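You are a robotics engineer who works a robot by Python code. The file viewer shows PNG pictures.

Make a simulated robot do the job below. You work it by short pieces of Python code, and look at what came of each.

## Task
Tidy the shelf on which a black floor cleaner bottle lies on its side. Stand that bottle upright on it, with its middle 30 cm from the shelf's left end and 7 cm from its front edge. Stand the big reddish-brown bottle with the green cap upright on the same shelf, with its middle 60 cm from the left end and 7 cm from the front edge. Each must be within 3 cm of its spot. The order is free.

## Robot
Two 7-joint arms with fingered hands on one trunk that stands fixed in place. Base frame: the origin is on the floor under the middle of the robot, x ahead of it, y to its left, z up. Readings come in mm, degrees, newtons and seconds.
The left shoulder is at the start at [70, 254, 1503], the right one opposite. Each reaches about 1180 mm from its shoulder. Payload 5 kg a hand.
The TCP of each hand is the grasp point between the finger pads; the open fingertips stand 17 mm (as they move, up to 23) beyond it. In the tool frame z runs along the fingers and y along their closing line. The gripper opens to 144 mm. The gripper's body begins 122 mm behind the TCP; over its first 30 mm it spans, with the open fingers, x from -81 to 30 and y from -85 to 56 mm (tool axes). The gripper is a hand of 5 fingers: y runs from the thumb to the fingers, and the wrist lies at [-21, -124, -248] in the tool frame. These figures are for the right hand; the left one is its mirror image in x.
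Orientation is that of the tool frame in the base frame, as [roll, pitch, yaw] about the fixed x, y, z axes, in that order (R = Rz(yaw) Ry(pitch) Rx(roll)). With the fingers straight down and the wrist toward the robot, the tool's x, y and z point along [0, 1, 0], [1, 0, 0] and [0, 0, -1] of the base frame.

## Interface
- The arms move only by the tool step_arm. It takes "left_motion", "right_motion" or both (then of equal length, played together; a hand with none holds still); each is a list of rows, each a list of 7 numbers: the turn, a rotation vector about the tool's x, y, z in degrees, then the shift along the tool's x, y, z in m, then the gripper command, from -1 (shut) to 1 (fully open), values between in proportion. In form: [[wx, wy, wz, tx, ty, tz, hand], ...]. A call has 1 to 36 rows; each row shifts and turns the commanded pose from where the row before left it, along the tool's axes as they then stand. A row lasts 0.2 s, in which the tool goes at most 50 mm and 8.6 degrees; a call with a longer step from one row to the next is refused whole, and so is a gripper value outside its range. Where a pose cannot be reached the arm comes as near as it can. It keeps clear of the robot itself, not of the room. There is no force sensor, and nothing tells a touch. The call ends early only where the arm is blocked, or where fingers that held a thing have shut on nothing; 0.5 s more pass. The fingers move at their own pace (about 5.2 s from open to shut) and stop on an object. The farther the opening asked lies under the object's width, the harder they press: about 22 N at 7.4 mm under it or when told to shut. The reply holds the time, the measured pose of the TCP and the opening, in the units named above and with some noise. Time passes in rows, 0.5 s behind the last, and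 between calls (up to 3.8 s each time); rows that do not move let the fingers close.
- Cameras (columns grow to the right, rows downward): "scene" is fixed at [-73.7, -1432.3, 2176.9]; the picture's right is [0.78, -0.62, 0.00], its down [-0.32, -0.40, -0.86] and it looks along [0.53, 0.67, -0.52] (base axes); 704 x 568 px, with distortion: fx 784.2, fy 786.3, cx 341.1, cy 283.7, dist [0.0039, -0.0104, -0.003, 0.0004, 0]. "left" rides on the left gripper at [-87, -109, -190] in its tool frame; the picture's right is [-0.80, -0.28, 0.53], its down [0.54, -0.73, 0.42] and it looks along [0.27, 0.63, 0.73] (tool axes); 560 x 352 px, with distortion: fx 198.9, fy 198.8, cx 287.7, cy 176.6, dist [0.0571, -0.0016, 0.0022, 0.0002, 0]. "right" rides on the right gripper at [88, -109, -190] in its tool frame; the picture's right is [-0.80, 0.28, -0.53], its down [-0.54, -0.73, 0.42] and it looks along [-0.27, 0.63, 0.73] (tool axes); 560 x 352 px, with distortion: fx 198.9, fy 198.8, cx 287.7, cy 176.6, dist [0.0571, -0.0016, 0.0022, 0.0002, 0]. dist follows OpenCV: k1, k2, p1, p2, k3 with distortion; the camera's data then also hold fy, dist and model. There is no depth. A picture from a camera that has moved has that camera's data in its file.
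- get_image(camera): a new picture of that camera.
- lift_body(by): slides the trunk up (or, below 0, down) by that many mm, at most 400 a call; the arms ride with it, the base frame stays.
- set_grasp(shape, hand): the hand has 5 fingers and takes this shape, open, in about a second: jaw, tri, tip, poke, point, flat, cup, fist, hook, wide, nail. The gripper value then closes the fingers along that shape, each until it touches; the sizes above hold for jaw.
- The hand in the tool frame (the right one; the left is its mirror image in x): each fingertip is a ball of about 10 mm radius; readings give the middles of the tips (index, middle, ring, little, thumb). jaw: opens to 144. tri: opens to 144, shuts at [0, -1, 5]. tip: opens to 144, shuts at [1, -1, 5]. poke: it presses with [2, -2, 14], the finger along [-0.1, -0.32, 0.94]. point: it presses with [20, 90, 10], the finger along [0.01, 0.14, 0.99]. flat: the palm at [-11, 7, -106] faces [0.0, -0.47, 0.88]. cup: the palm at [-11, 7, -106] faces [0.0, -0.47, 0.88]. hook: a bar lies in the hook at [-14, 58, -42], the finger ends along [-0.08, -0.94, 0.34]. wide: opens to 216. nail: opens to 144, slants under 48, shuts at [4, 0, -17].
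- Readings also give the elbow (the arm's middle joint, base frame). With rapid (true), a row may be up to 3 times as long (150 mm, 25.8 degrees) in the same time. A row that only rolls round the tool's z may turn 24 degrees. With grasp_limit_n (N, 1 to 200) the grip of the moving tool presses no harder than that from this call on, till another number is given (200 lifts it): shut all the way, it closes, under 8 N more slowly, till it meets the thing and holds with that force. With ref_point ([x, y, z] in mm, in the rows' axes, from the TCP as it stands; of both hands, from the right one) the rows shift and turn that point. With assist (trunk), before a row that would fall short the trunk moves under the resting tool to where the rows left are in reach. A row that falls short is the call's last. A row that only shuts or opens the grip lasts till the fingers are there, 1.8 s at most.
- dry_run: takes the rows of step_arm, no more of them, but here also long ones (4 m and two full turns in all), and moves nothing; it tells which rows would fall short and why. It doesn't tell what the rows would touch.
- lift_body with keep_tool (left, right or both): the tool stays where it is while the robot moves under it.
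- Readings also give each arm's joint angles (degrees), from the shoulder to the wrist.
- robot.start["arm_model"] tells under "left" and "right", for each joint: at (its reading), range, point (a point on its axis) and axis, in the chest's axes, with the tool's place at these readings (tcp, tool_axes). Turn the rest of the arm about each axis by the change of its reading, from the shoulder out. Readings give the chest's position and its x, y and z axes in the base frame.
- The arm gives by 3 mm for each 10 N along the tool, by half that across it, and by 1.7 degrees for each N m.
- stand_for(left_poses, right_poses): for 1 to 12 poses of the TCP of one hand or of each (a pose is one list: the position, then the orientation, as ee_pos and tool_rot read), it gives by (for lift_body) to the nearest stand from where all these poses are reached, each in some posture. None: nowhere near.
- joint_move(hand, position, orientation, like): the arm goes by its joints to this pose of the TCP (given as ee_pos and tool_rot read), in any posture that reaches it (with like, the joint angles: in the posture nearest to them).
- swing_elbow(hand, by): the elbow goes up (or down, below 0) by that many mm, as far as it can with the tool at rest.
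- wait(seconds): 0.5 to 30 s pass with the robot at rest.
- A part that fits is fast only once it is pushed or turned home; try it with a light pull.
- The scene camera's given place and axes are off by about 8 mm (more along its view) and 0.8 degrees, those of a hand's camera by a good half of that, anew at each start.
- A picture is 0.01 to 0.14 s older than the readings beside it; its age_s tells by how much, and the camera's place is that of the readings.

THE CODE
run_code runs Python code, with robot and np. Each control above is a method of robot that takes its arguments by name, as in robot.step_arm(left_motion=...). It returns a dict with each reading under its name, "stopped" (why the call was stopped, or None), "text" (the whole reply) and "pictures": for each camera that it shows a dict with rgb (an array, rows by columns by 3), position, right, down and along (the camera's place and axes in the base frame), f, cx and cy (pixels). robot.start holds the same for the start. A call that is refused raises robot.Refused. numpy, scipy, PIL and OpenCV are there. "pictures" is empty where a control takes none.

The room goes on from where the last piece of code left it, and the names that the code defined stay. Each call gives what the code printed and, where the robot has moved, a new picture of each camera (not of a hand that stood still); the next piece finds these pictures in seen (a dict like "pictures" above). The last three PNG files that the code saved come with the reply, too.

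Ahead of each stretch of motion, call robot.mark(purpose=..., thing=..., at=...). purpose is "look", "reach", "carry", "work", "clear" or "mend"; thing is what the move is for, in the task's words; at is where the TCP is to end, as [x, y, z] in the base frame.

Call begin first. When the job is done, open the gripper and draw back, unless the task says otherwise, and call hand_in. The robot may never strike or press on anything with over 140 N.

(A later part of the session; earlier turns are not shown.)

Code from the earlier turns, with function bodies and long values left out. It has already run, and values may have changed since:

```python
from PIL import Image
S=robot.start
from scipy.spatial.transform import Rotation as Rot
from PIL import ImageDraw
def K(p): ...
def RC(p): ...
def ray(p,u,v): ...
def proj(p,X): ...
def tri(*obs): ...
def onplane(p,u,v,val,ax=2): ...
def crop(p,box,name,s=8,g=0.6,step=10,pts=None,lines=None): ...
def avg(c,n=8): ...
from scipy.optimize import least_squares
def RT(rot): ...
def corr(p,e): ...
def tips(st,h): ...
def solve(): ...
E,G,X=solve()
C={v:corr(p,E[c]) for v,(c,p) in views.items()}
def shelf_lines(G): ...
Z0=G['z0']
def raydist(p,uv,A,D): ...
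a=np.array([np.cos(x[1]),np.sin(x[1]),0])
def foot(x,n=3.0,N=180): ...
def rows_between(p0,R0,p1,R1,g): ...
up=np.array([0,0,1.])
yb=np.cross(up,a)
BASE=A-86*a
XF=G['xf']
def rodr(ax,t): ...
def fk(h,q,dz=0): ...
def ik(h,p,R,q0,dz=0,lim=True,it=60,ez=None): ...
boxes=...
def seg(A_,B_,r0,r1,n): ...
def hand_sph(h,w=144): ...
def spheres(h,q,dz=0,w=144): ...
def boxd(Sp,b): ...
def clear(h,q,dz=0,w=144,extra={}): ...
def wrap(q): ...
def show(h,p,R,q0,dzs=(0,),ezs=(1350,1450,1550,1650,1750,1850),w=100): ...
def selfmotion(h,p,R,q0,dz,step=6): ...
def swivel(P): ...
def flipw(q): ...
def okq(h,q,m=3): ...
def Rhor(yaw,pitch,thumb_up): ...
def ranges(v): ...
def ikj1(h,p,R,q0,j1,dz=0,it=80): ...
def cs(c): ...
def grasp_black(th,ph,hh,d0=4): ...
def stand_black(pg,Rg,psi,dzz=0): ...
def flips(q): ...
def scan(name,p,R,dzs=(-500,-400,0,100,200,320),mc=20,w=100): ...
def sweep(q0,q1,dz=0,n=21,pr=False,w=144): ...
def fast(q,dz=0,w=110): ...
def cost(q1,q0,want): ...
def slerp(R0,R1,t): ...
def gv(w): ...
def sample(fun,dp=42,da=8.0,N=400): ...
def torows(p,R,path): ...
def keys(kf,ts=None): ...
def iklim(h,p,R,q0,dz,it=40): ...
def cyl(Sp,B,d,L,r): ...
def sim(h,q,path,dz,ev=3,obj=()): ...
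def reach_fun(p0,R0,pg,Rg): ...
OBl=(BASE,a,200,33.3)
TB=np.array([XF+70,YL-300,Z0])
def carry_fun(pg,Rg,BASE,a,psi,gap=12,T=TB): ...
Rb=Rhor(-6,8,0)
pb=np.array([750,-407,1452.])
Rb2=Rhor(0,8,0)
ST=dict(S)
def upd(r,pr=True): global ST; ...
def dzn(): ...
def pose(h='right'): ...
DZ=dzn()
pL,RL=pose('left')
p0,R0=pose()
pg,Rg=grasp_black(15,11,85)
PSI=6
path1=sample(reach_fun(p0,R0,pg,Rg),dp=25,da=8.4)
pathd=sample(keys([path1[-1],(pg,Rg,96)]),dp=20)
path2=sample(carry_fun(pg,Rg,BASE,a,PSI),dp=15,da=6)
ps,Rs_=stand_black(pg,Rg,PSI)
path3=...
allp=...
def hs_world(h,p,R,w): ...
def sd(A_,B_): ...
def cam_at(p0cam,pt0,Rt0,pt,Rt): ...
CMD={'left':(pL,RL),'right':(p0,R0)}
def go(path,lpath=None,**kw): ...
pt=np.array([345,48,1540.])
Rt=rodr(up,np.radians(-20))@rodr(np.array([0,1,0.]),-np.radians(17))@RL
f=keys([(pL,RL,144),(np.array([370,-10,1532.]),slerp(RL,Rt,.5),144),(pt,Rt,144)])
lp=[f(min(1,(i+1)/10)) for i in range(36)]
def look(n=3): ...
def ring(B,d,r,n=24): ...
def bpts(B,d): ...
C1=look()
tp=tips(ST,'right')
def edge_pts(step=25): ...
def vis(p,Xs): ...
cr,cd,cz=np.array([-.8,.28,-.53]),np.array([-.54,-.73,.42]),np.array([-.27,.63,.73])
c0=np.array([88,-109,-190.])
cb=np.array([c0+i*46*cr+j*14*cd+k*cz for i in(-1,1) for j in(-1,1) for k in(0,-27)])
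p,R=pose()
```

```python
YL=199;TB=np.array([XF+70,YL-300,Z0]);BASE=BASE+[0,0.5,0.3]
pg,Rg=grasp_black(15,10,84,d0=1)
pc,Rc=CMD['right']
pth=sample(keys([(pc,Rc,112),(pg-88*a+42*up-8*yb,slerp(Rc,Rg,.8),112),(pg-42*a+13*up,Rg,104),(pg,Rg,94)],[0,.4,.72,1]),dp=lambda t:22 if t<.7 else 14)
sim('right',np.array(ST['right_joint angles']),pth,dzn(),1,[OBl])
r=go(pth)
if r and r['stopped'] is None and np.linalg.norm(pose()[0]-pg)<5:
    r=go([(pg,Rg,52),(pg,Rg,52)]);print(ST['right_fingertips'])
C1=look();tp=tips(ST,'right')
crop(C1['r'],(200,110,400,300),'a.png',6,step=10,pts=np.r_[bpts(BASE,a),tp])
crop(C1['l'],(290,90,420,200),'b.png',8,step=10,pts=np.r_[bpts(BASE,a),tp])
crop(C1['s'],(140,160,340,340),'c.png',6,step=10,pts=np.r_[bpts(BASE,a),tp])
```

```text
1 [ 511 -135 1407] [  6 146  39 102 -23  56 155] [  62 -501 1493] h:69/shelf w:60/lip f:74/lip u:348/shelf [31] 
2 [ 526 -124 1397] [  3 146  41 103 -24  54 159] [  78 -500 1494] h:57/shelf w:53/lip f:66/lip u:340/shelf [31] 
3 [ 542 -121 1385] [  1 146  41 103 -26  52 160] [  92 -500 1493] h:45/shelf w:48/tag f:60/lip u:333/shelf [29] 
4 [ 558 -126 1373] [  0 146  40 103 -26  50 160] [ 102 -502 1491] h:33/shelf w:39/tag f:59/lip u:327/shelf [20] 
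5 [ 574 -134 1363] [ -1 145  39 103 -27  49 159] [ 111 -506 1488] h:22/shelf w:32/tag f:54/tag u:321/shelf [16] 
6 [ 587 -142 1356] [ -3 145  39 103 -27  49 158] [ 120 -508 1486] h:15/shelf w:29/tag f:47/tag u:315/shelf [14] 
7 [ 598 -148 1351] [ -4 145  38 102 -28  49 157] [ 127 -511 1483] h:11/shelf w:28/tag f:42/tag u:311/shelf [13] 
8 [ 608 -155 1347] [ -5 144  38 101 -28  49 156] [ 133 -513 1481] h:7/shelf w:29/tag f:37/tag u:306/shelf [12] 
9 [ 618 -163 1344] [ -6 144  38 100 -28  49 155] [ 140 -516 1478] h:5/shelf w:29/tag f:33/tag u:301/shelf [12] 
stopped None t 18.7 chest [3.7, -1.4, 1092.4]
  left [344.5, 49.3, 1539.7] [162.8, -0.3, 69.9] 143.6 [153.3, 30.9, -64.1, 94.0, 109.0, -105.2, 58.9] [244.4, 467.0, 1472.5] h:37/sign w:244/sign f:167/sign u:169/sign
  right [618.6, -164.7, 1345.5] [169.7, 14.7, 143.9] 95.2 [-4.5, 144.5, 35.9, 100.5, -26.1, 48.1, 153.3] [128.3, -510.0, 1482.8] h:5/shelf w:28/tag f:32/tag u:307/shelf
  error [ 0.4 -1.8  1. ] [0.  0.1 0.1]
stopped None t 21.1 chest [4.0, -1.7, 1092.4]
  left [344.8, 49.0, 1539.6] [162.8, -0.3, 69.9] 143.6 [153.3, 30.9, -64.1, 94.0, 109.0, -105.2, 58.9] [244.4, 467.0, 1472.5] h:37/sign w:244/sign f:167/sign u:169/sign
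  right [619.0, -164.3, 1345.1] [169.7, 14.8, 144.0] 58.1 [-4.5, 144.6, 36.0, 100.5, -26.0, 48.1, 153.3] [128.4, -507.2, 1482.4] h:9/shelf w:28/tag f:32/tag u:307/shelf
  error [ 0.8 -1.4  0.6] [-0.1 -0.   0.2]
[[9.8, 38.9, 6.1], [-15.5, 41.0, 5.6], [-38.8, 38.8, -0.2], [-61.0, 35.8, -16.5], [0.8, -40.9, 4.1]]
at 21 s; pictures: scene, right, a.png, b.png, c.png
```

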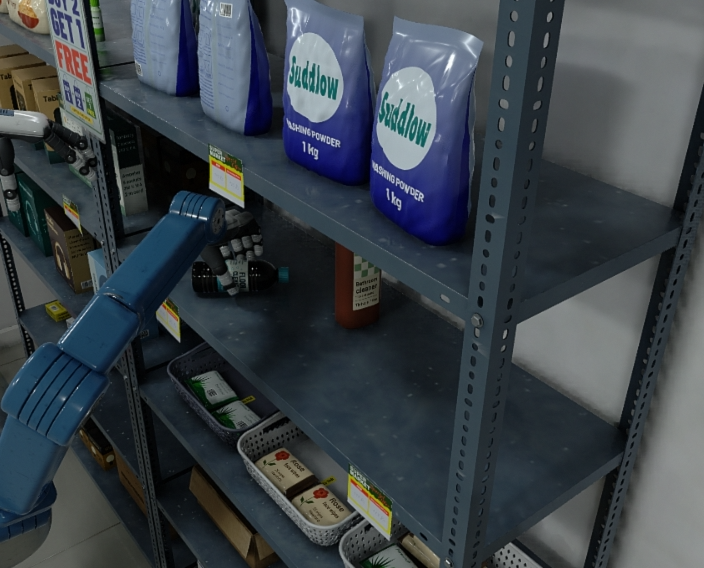

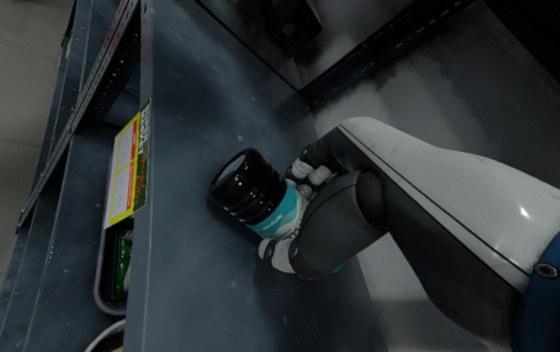

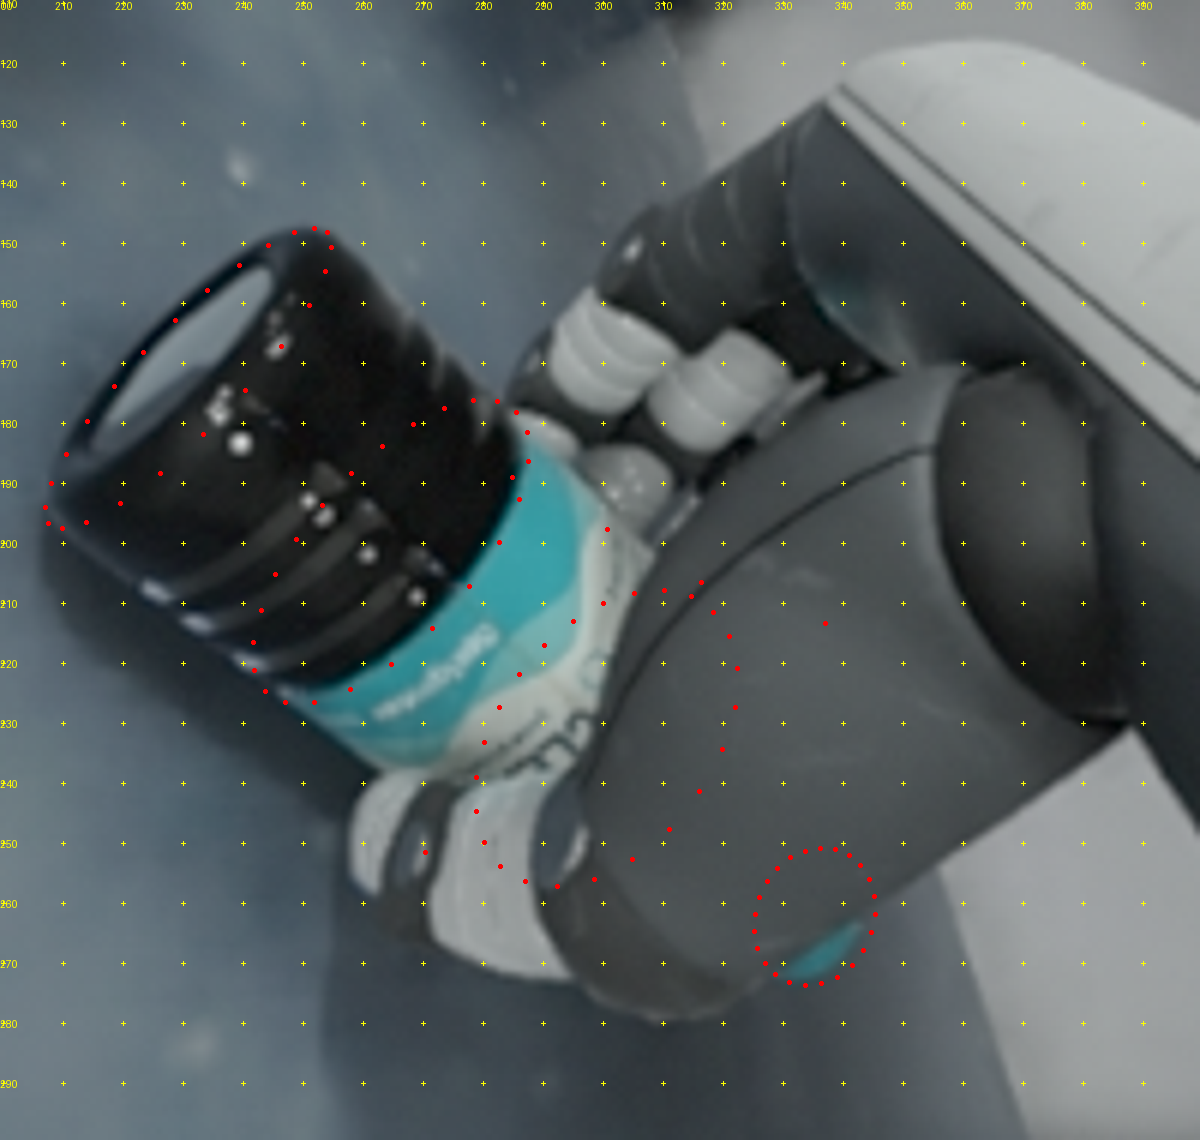

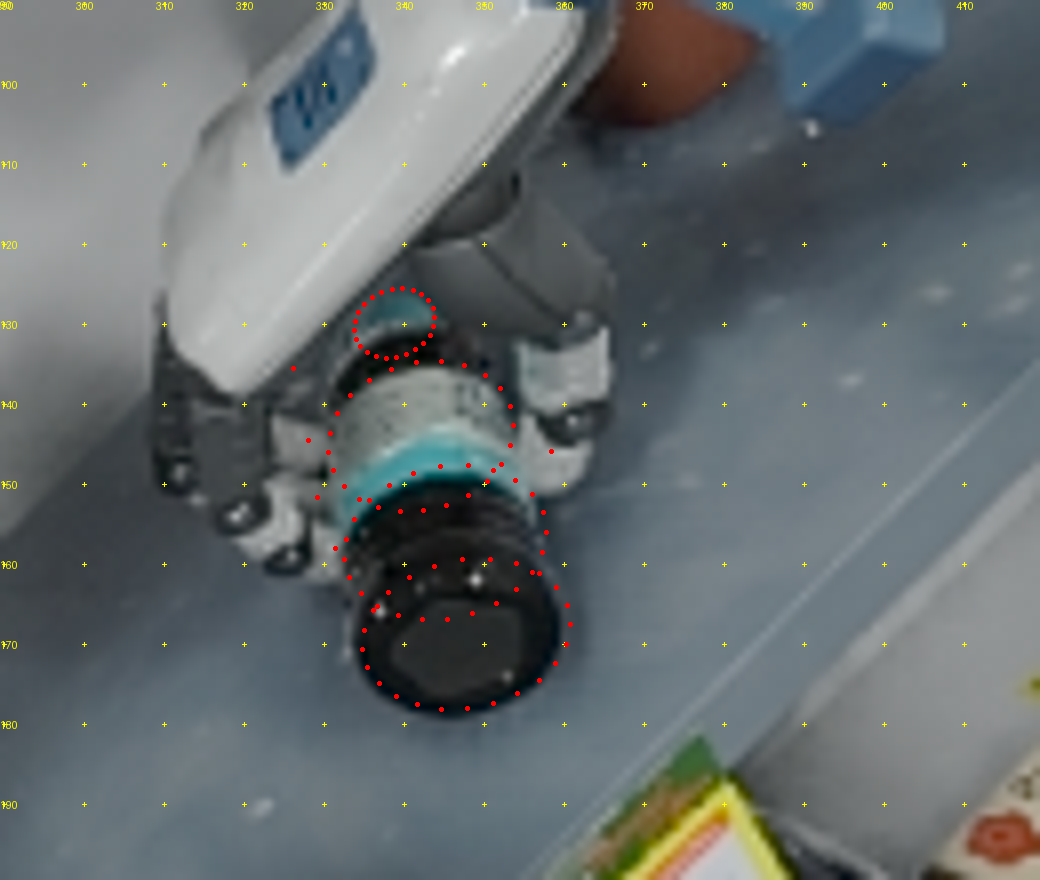

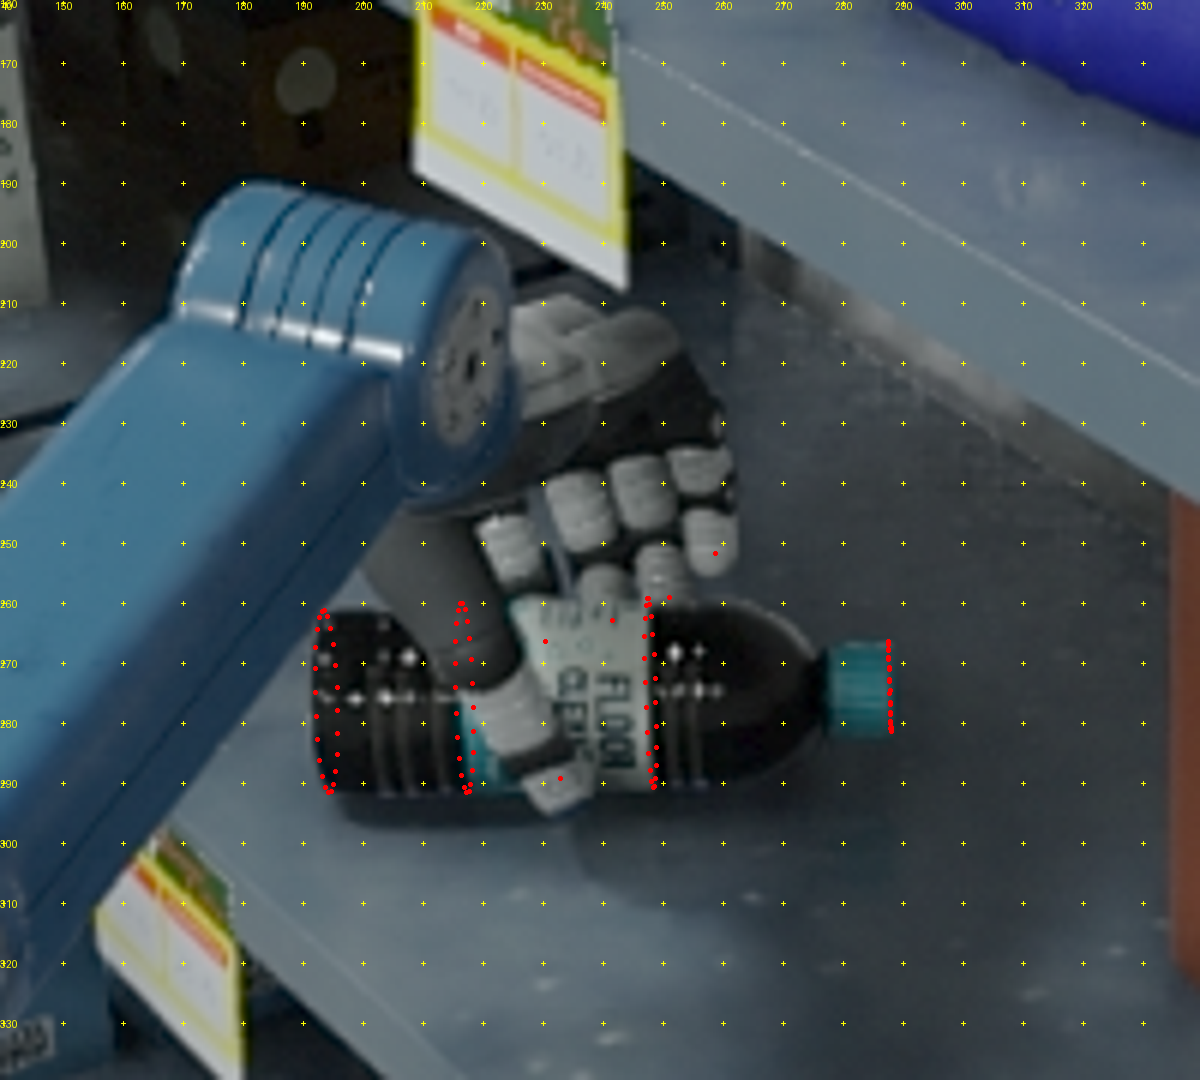

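```python
def carry_fun(pg,Rg,BASE,a,psi,gap=13,T=TB,ex=1,bulge=0,w=47):
    yb=np.cross(up,a);z=(rodr(yb,-np.pi/2)@Rg)[:,2];dy=np.radians(psi)-np.arctan2(z[1],z[0])
    M0=BASE+85*a
    def f(t):
        s=np.clip((t-.06)/.94,0,1);al=s*np.pi/2;Rr=rodr(up,dy*s**ex+np.radians(bulge)*np.sin(np.pi*s))@rodr(yb,-al)
        M=M0+(T-M0)*s;M[2]=Z0+85*np.sin(al)+(BASE[2]-Z0)*np.cos(al)+gap*min(1,t/.1)
        return M+Rr@(pg-M0),Rr@Rg,w
    return f
q0=np.array(ST['right_joint angles'])
for psi in(0,8,16):
    for ex,bu in((1,0),(2,0),(1,10),(3,0)):
        pth=sample(carry_fun(pg,Rg,BASE,a,psi,ex=ex,bulge=bu),dp=12,da=5.5,N=150);q=q0;Q=[q];es=0;mc=999
        for p,R,w in pth:
            q,e=iklim('right',p,R,q,dzn());Q.append(q);es=max(es,e);c=clear('right',q,dzn(),62);mc=min(mc,c['wrist'][0],c['fore'][0])
        print(psi,ex,bu,len(pth),'step',abs(np.diff(Q,axis=0)).max(0).round(),'end',q.round(),round(es),mc,c['hand'],robot.dry_run(right_motion=torows(pg,Rg,pth))['text'].split('\n')[0][:110])
```

```text
0 1 0 18 step [43. 22. 52.  5. 23. 36.  9.] end [ -46.  120.   94.  141. -142.   47.  171.] 14 19 (48, 'tag0') every row is in reach
0 2 0 18 step [55. 21. 62.  8. 29. 42.  3.] end [ -46.  120.   94.  141. -141.   47.  171.] 37 20 (48, 'tag0') right hand would fall short: row 12, 13, 14, 15 (row 12: joint 2, 7 at its end (1 is at the shoulder); short b
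0 1 10 19 step [ 5.  5.  7.  3. 50. 10. 54.] end [ 14. 146.  25. 141. -13. -33.  69.] 0 17 (48, 'tag0') every row is in reach
0 3 0 19 step [58. 20. 65.  9. 31. 44.  3.] end [ -50.  120.   99.  141. -140.   48.  169.] 46 20 (48, 'tag0') right hand would fall short: row 10, 11, 15, 16, 17, 18 (row 10: joint 2, 7 at its end (1 is at the shoulder);
8 1 0 19 step [13. 15. 18.  3. 30. 15. 18.] end [ -42.  115.   87.  140. -142.   32.  171.] 0 18 (49, 'tag0') every row is in reach
8 2 0 19 step [43. 23. 50.  6. 24. 35.  4.] end [ -42.  115.   87.  140. -142.   32.  171.] 22 20 (49, 'tag0') right hand would fall short: row 13, 14, 15 (row 13: joint 2, 7 at its end (1 is at the shoulder); short by 5.
8 1 10 19 step [ 5.  7.  7.  3. 10. 12. 14.] end [ 15. 146.  18. 140. -40. -33.  93.] 0 16 (49, 'tag0') every row is in reach
8 3 0 19 step [51. 22. 59.  7. 27. 39.  3.] end [ -46.  115.   92.  140. -140.   33.  168.] 34 20 (49, 'tag0') right hand would fall short: row 11, 13, 14, 15, 16, 17 (row 11: joint 2, 7 at its end (1 is at the shoulder);
16 1 0 19 step [2. 2. 5. 3. 4. 9. 6.] end [ 14. 145.  14. 137. -62. -36. 111.] 0 18 (30, 'shelf') every row is in reach
16 2 0 20 step [26. 21. 33.  4. 18. 25.  7.] end [ -37.  112.   79.  137. -142.   17.  171.] 10 20 (30, 'shelf') every row is in reach
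16 1 10 19 step [ 4.  4.  7.  3.  4. 10.  7.] end [ 11. 137.  20. 137. -57. -28. 102.] 0 16 (30, 'shelf') every row is in reach
16 3 0 20 step [42. 23. 50.  6. 24. 34.  2.] end [ -40.  112.   83.  137. -139.   18.  167.] 25 20 (30, 'shelf') right hand would fall short: row 12, 14, 15 (row 12: joint 2, 7 at its end (1 is at the shoulder); short by 5.
at 21 s; pictures: scene
```

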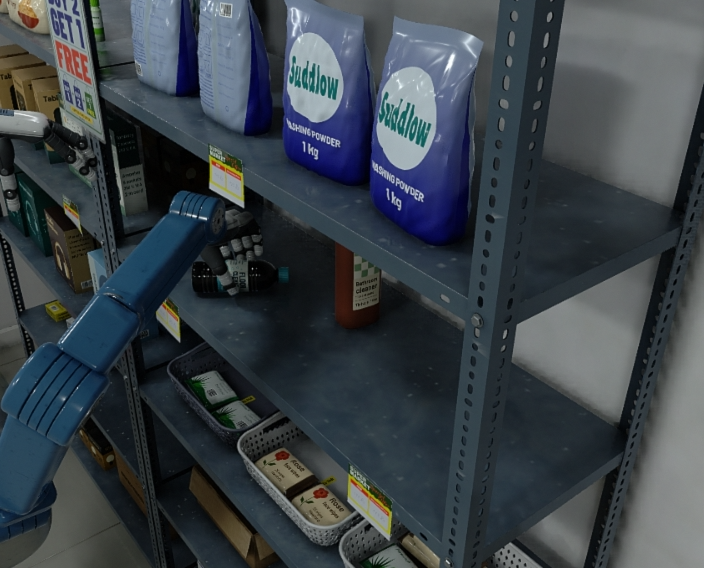

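```python
PSI=14.5
pm,Rm=pose();Bt=Rm.T@(BASE-pm);At=Rm.T@a
pth=sample(carry_fun(pg,Rg,BASE,a,PSI,bulge=5),dp=12,da=5.5)
sim('right',q0,pth,dzn(),2)
robot.mark(purpose='carry',thing='black floor cleaner bottle',at=(pth[-1][0]-13*up).round().tolist())
r=go(pth);print(ST['right_fingertips'])
Cg=C1;C1=look();tp=tips(ST,'right');p,R=pose();Bn=p+R@Bt;An=R@At;print(Bn,An.round(3).tolist())
crop(C1['r'],(200,110,400,300),'a.png',6,step=10,pts=np.r_[bpts(Bn,An),tp])
crop(C1['l'],(280,100,410,220),'b.png',8,step=10,pts=np.r_[bpts(Bn,An),tp])
crop(C1['s'],(110,170,270,340),'c.png',6,step=10,pts=np.r_[bpts(Bn,An),tp])
```

```text
2 [ 615 -159 1365] [ -4 145  38 100 -27  48 150] [ 128 -509 1484] h:30/shelf w:17/tag f:29/tag u:310/shelf [] 
4 [ 609 -153 1378] [ -2 143  40 103 -31  45 145] [ 116 -518 1480] h:43/shelf w:24/tag f:44/tag u:318/shelf [] 
6 [ 603 -146 1389] [ -1 141  41 107 -35  40 140] [ 104 -532 1471] h:56/shelf w:41/tag f:63/tag u:324/shelf [] 
8 [ 597 -140 1398] [  1 139  42 111 -40  35 135] [  94 -548 1459] h:67/shelf w:62/tag f:86/tag u:331/shelf [] 
10 [ 591 -133 1406] [  3 136  42 116 -45  28 132] [  84 -566 1445] h:76/shelf w:87/tag f:111/tag u:337/shelf [] 
12 [ 585 -126 1411] [  5 134  40 121 -51  20 129] [  73 -580 1432] h:81/shelf w:115/tag f:138/tag u:343/shelf [] 
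14 [ 579 -119 1413] [  8 133  35 126 -59   9 128] [  55 -584 1428] h:84/shelf w:145/tag f:164/shelf u:352/shelf [] 
16 [ 572 -112 1413] [ 14 139  24 131 -62  -9 125] [  17 -555 1450] h:66/shelf w:140/shelf f:139/shelf u:366/shelf [] 
18 [ 566 -105 1410] [ 15 144  17 136 -59 -27 114] [   4 -526 1470] h:46/shelf w:107/shelf f:112/shelf u:368/shelf [] 
19 [ 563 -101 1407] [ 14 145  15 138 -58 -34 107] [  12 -521 1475] h:34/shelf w:90/shelf f:99/shelf u:366/shelf [] 
stopped None t 25.4 chest [3.7, -1.9, 1092.6]
  left [345.9, 48.9, 1538.8] [162.8, -0.3, 69.9] 143.6 [153.3, 31.0, -64.1, 94.1, 109.0, -105.2, 58.9] [244.4, 467.0, 1472.5] h:36/sign w:244/sign f:168/sign u:170/sign
  right [563.6, -100.8, 1406.3] [-0.5, 75.0, 13.8] 57.3 [12.2, 138.4, 19.2, 137.7, -53.6, -28.7, 99.7] [25.2, -556.0, 1451.3] h:36/shelf w:88/shelf f:100/shelf u:361/shelf
  error [ 0.5  0.5 -0.4] [-0.1 -0.  -0.2]
[[7.8, 39.5, 6.0], [-16.3, 40.1, 5.3], [-39.3, 33.1, -0.5], [-61.0, 35.2, -17.3], [0.9, -40.3, 3.0]]
[ 565.1  -99.6 1320.9] [0.0, -0.002, 1.0]
at 25 s; pictures: scene, right, a.png, b.png, c.png
```

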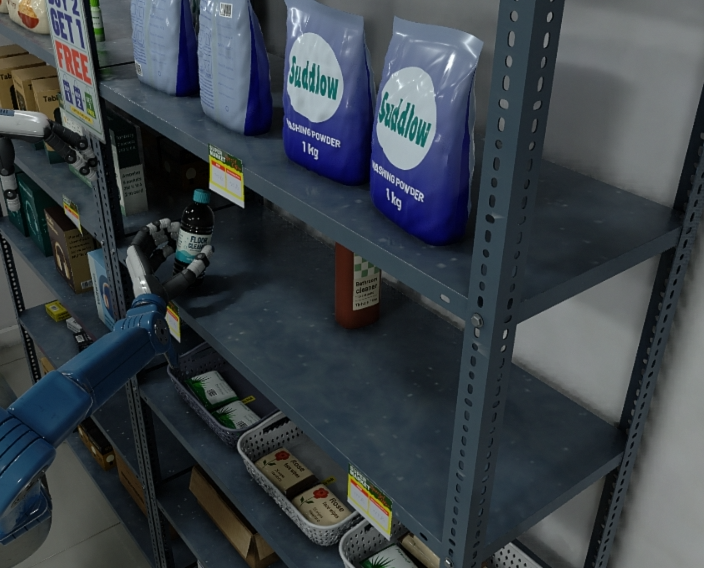

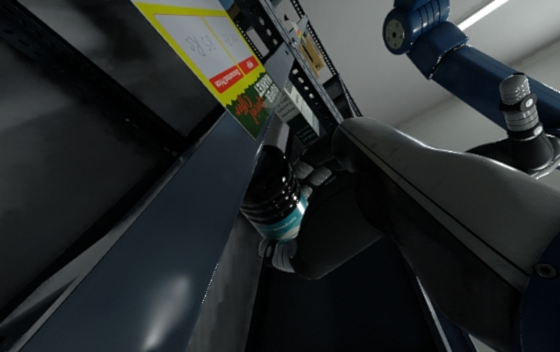

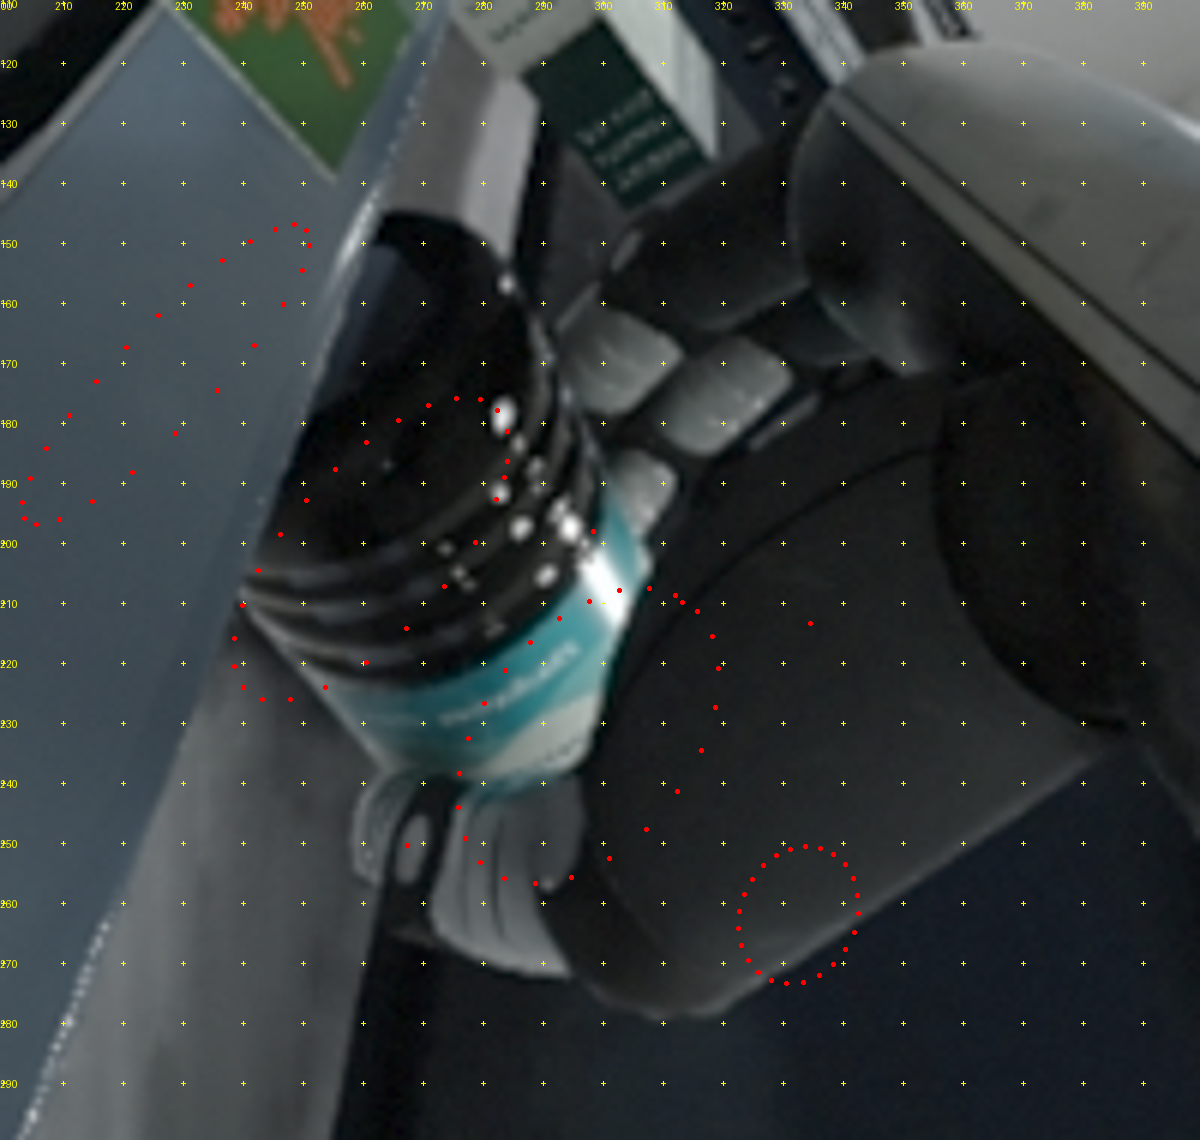

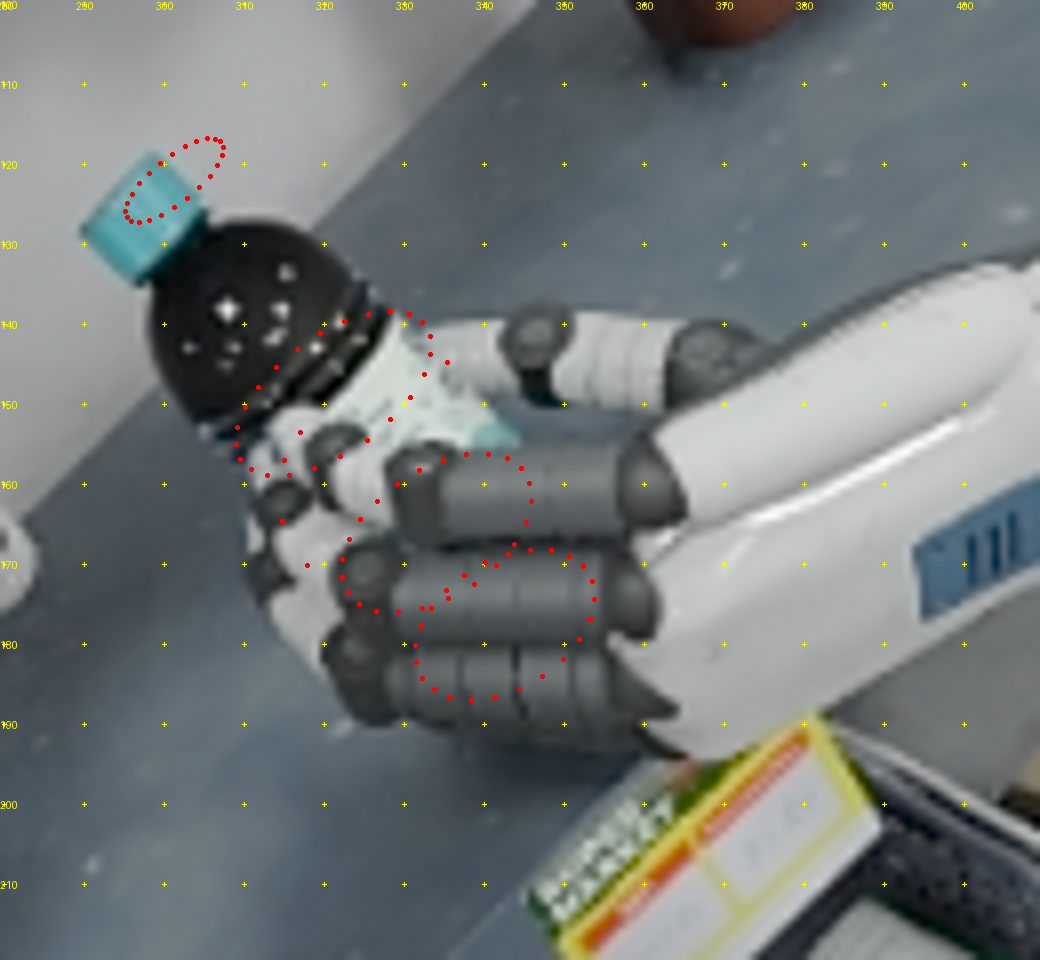

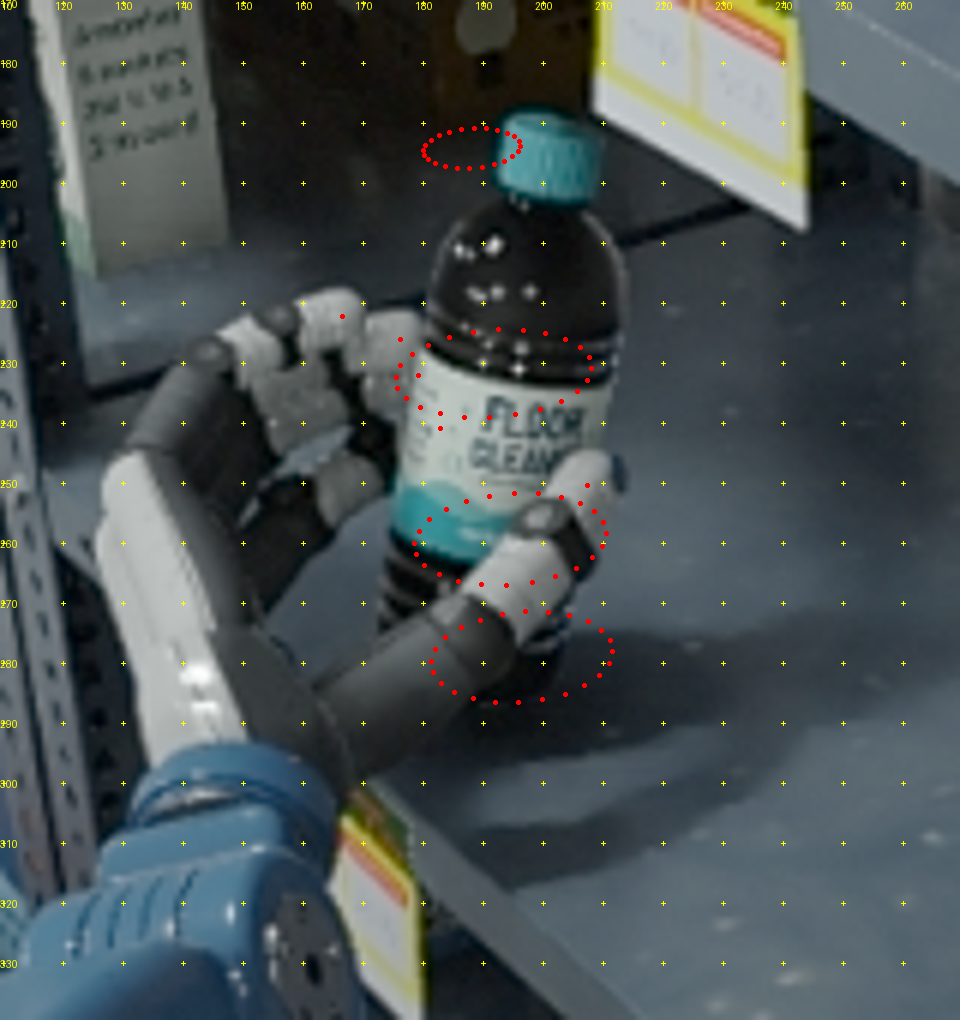

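```python
def ringd(p,uv,B,d,r):
    q=proj(p,ring(B,d,r,240));return np.linalg.norm(q-uv,axis=1).min()*((B-p['position'])@p['along'])/p['f']
def fitb(Cx,sil,caps,rings,B0,d0):
    def un(x):
        d=np.array([x[3],x[4],1.]);return x[:3],d/np.linalg.norm(d)
    def f(x):
        B,d=un(x);r=[abs(raydist(Cx[v],uv,B,d))-33.3 for v in sil for uv in sil[v]]
        for v,uv in caps.items():
            X_=B+190*d;r+=list((proj(Cx[v],X_)[0]-uv)*((X_-Cx[v]['position'])@Cx[v]['along'])/Cx[v]['f'])
        r+=[ringd(Cx[v],uv,B+s*d,d,33.3) for v,s,uv in rings]
        return r
    so=least_squares(f,[*B0,d0[0]/d0[2],d0[1]/d0[2]],diff_step=1e-4,x_scale=[1,1,1,.01,.01]);print('res',so.fun);return un(so.x)
Bf,df=fitb(C1,dict(s=[(178.7,228),(176.3,243),(174.7,256),(213.3,222),(211.3,235),(209.7,243)],l=[(326,136),(334,143.5),(344,154),(304,153),(308.5,157.5)],r=[(245,215),(253,225),(262,236.5),(293,170),(300.5,190),(306,200)]),
 dict(s=(200.8,195.7),l=(297.5,126.7)),[('s',116,(195,232.7)),('s',51,(187,262.7)),('r',50,(280,218)),('r',50,(262,222.5))],Bn-[25,10,0],np.array([.3,.1,1]))
print(Bf,df.round(3).tolist(),'tilt',np.degrees(np.arccos(df[2])),'az',np.degrees(np.arctan2(df[1],df[0])),'lowest',Bf[2]-32*np.hypot(*df[:2]))
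p,R=pose();print('in tool',R.T@(Bf-p),(R.T@df).round(3).tolist(),'was',Bt,At.round(3).tolist())
for t in tips(ST,'right'):
    v=t-Bf;s=v@df;print(round(s,1),R.T@(v-s*df),round(np.linalg.norm(v-s*df),1))
C2=look()
crop(C2['r'],(200,110,400,300),'a.png',6,g=.45,step=10,pts=np.r_[bpts(Bf,df),tp])
crop(C2['l'],(280,100,410,220),'b.png',8,step=10,pts=np.r_[bpts(Bf,df),tp])
crop(C2['s'],(150,180,240,310),'c.png',9,g=.45,step=10,pts=np.r_[bpts(Bf,df),tp])
```

```text
res [ 0.  -0.6 -2.1  0.2  1.2  1.1 -0.6  0.9  1.  -0.8 -0.8 -1.4 -1.5 -1.5  0.6 -1.  -0.1  1.5 -0.9 -1.8 -1.5  2.9  1.8  0.4  1.4]
[ 537.5 -102.2 1328. ] [0.314, 0.038, 0.949] tilt 18.416681748893954 az 6.86513622224354 lowest 1317.866088092924
in tool [ 69.    5.2 -45. ] [-0.835, -0.043, 0.548] was [ 82.9   1.  -20.4] [-0.966, -0.004, 0.259]
77.6 [ 3.6 37.6  8.5] 38.7
97.3 [-4.  39.  -3.1] 39.4
113.7 [-13.4  32.7 -17.8] 39.6
122.5 [-27.7  35.2 -39.4] 59.7
85.2 [  3.  -41.9   1.3] 42.0
at 25 s; pictures: a.png, b.png, c.png
```

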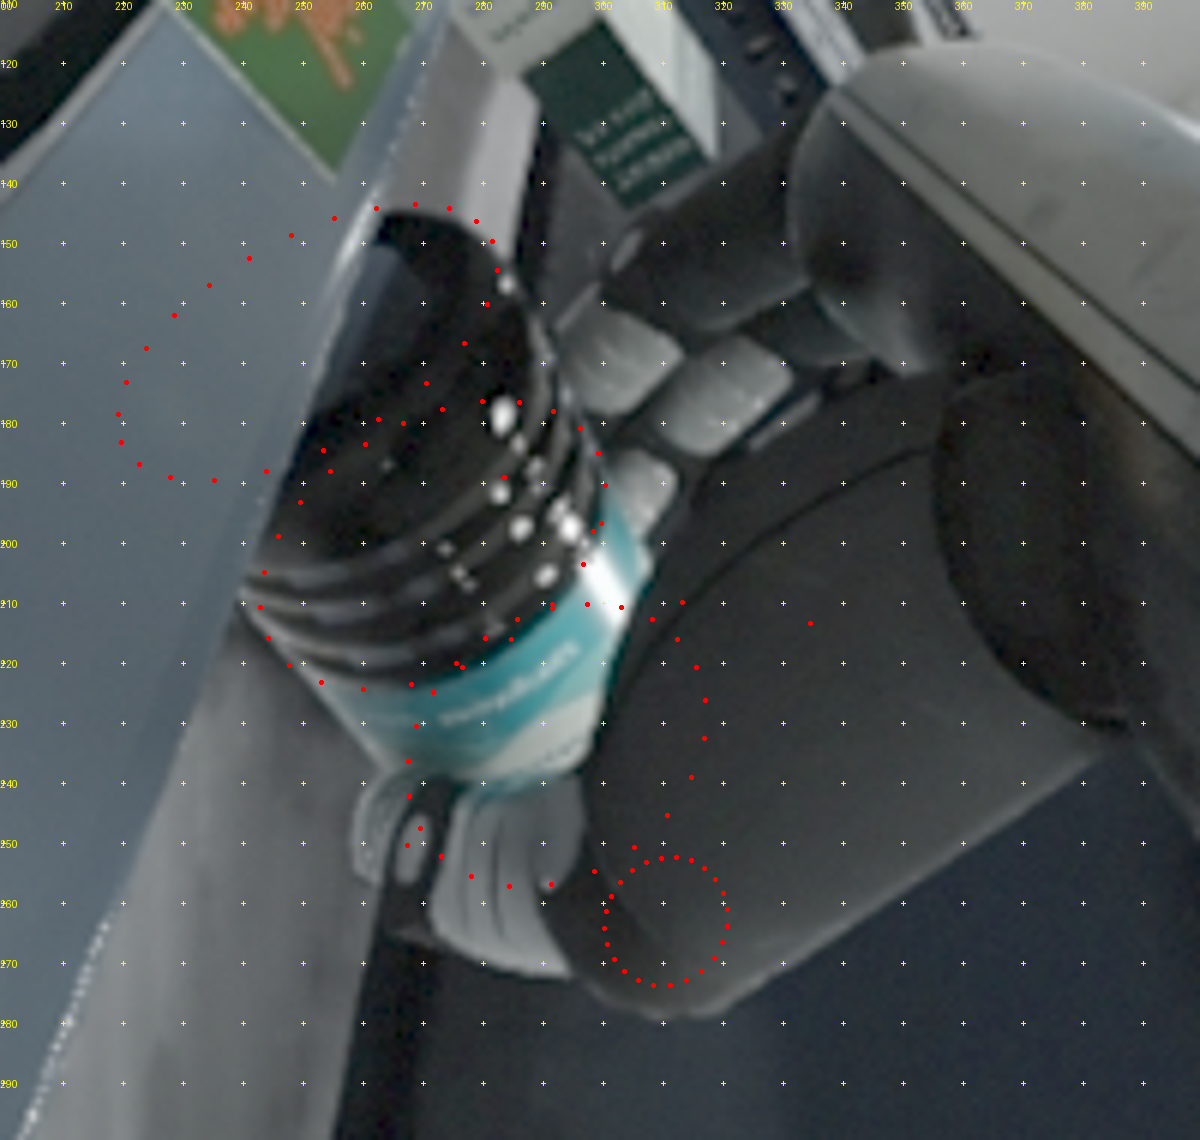

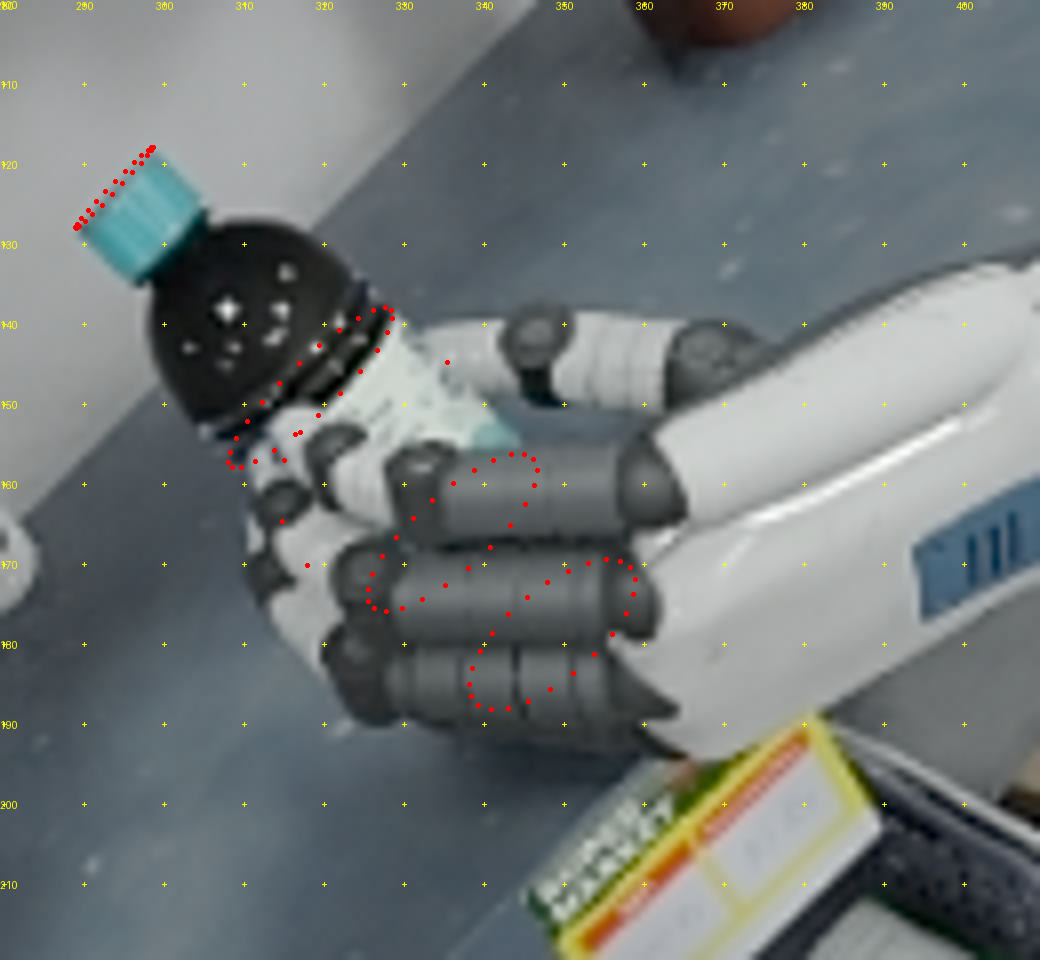

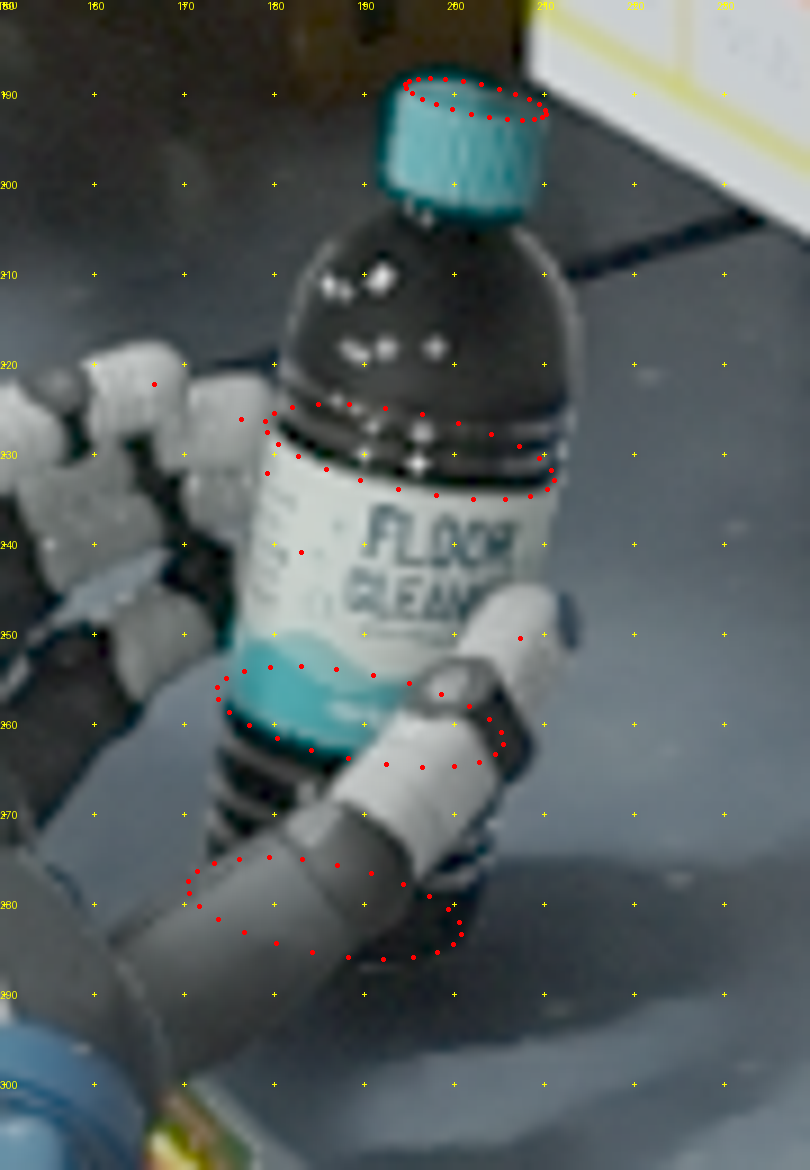

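```python
r=robot.get_image(camera='right');print(r['text'][:700])
for cc in(Cg,C1,C2): print(cc['r']['position'])
p,R=pose();print('cam in tool now',R.T@(C2['r']['position']-p),(R.T@RC(C2['r'])).round(3).tolist());print('at grasp',Rm.T@(Cg['r']['position']-pm),(Rm.T@RC(Cg['r'])).round(3).tolist())
def drawsph(pc,box,name,Sp,s=6):
    crop(pc,box,name,s,g=.5,step=1000);im=Image.open(name);d=ImageDraw.Draw(im)
    for x in Sp:
        z=(x[:3]-pc['position'])@pc['along'];u,v=proj(pc,x[:3])[0];rr=x[3]*pc['f']/z*s;u=(u-box[0]+.5)*s;v=(v-box[1]+.5)*s
        d.ellipse([u-rr,v-rr,u+rr,v+rr],outline=(255,0,0))
    im.save(name)
H=hs_world('right',p,R,60);Ht=hand_sph('right',60);sel=Ht[:,0]>-5
drawsph(C2['s'],(100,190,260,390),'a.png',H[sel]);drawsph(C2['l'],(290,90,500,230),'b.png',H[sel])
crop(C2['s'],(100,190,260,390),'c.png',6,g=.45)
def align(d,fr=1):
    ax=np.cross(d,up);return rodr(ax/np.linalg.norm(ax),fr*np.arcsin(np.linalg.norm(ax)))
for fr in(1,.85,.7):
  for dy in(0,-6):
    for dx in(0,-7):
        Rr=rodr(up,np.radians(dy))@align(df,fr);pn=TB+[dx,0,0]+Rr@(p-Bf);Rn=Rr@R
        q,e=iklim('right',pn,Rn,ST['right_joint angles'],dzn(),100);H=hs_world('right',pn,Rn,60)
        ds=[boxd(H[i:i+1],boxes['shelf']) for i in range(len(H))];i=np.argmin(ds)
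        print(fr,dy,dx,pn,q.round(),round(e,1),cs(clear('right',q,dzn(),60)),Ht[i])
```

```text
taken
[ 432.7 -205.2 1485.4]
[ 431.3 -247.7 1275.9]
[ 431.3 -247.7 1275.9]
cam in tool now [  83.6 -109.4 -192.7] [[-0.79, -0.548, -0.274], [0.286, -0.725, 0.626], [-0.542, 0.416, 0.73]]
at grasp [  86.6 -110.3 -190.8] [[-0.791, -0.547, -0.274], [0.284, -0.725, 0.627], [-0.542, 0.418, 0.729]]
1 0 0 [ 564.3 -102.7 1392.2] [  2. 141.  16. 142. -55. -54.  78.] 0.0 h:1/shelf w:43/shelf f:63/shelf u:332/shelf [   0.   -58.8 -127.5   22. ]
1 0 -7 [ 557.3 -102.7 1392.2] [  3. 141.  16. 143. -55. -54.  78.] 0.0 h:7/shelf w:50/shelf f:70/shelf u:336/shelf [   0.   -58.8 -127.5   22. ]
1 -6 0 [ 564.1 -102.7 1392.2] [  4. 146.  16. 143. -46. -56.  74.] 6.8 h:1/tag0 w:55/shelf f:75/shelf u:340/shelf [   7.4   15.2 -111.    19.8]
1 -6 -7 [ 557.1 -102.7 1392.2] [  5. 146.  16. 143. -47. -56.  75.] 12.0 h:5/tag0 w:58/shelf f:77/shelf u:343/shelf [  8.2  33.6 -98.   18.4]
0.85 0 0 [ 568.2 -102.2 1392.1] [  4. 141.  16. 141. -54. -51.  81.] 0.0 h:4/shelf w:45/shelf f:64/shelf u:337/shelf [   0.   -58.8 -127.5   22. ]
0.85 0 -7 [ 561.2 -102.2 1392.1] [  5. 141.  16. 142. -54. -51.  81.] 0.0 h:9/shelf w:52/shelf f:71/shelf u:340/shelf [   0.   -58.8 -127.5   22. ]
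0.85 -6 0 [ 568.1 -102.7 1392.1] [  5. 146.  16. 143. -44. -53.  76.] 3.0 h:4/tag0 w:61/shelf f:79/shelf u:344/shelf [   7.4   15.2 -111.    19.8]
0.85 -6 -7 [ 561.1 -102.7 1392.1] [  6. 146.  16. 143. -45. -53.  77.] 8.0 h:8/tag0 w:63/shelf f:82/shelf u:348/shelf [  8.2  33.6 -98.   18.4]
0.7 0 0 [ 572.2 -101.8 1391.8] [  5. 141.  17. 141. -54. -48.  84.] 0.0 h:6/tag0 w:46/shelf f:65/shelf u:340/shelf [   0.   -58.8 -127.5   22. ]
0.7 0 -7 [ 565.2 -101.8 1391.8] [  6. 141.  16. 141. -53. -48.  84.] 0.0 h:11/tag0 w:53/shelf f:72/shelf u:344/shelf [   0.   -58.8 -127.5   22. ]
0.7 -6 0 [ 572.  -102.6 1391.8] [  7. 146.  17. 143. -43. -51.  78.] 0.0 h:7/tag0 w:64/shelf f:83/shelf u:348/shelf [   7.4   15.2 -111.    19.8]
0.7 -6 -7 [ 565.  -102.6 1391.8] [  8. 146.  16. 143. -43. -50.  79.] 3.6 h:11/tag0 w:68/shelf f:87/shelf u:350/shelf [  8.2  33.6 -98.   18.4]
at 25 s; pictures: a.png, b.png, c.png
```

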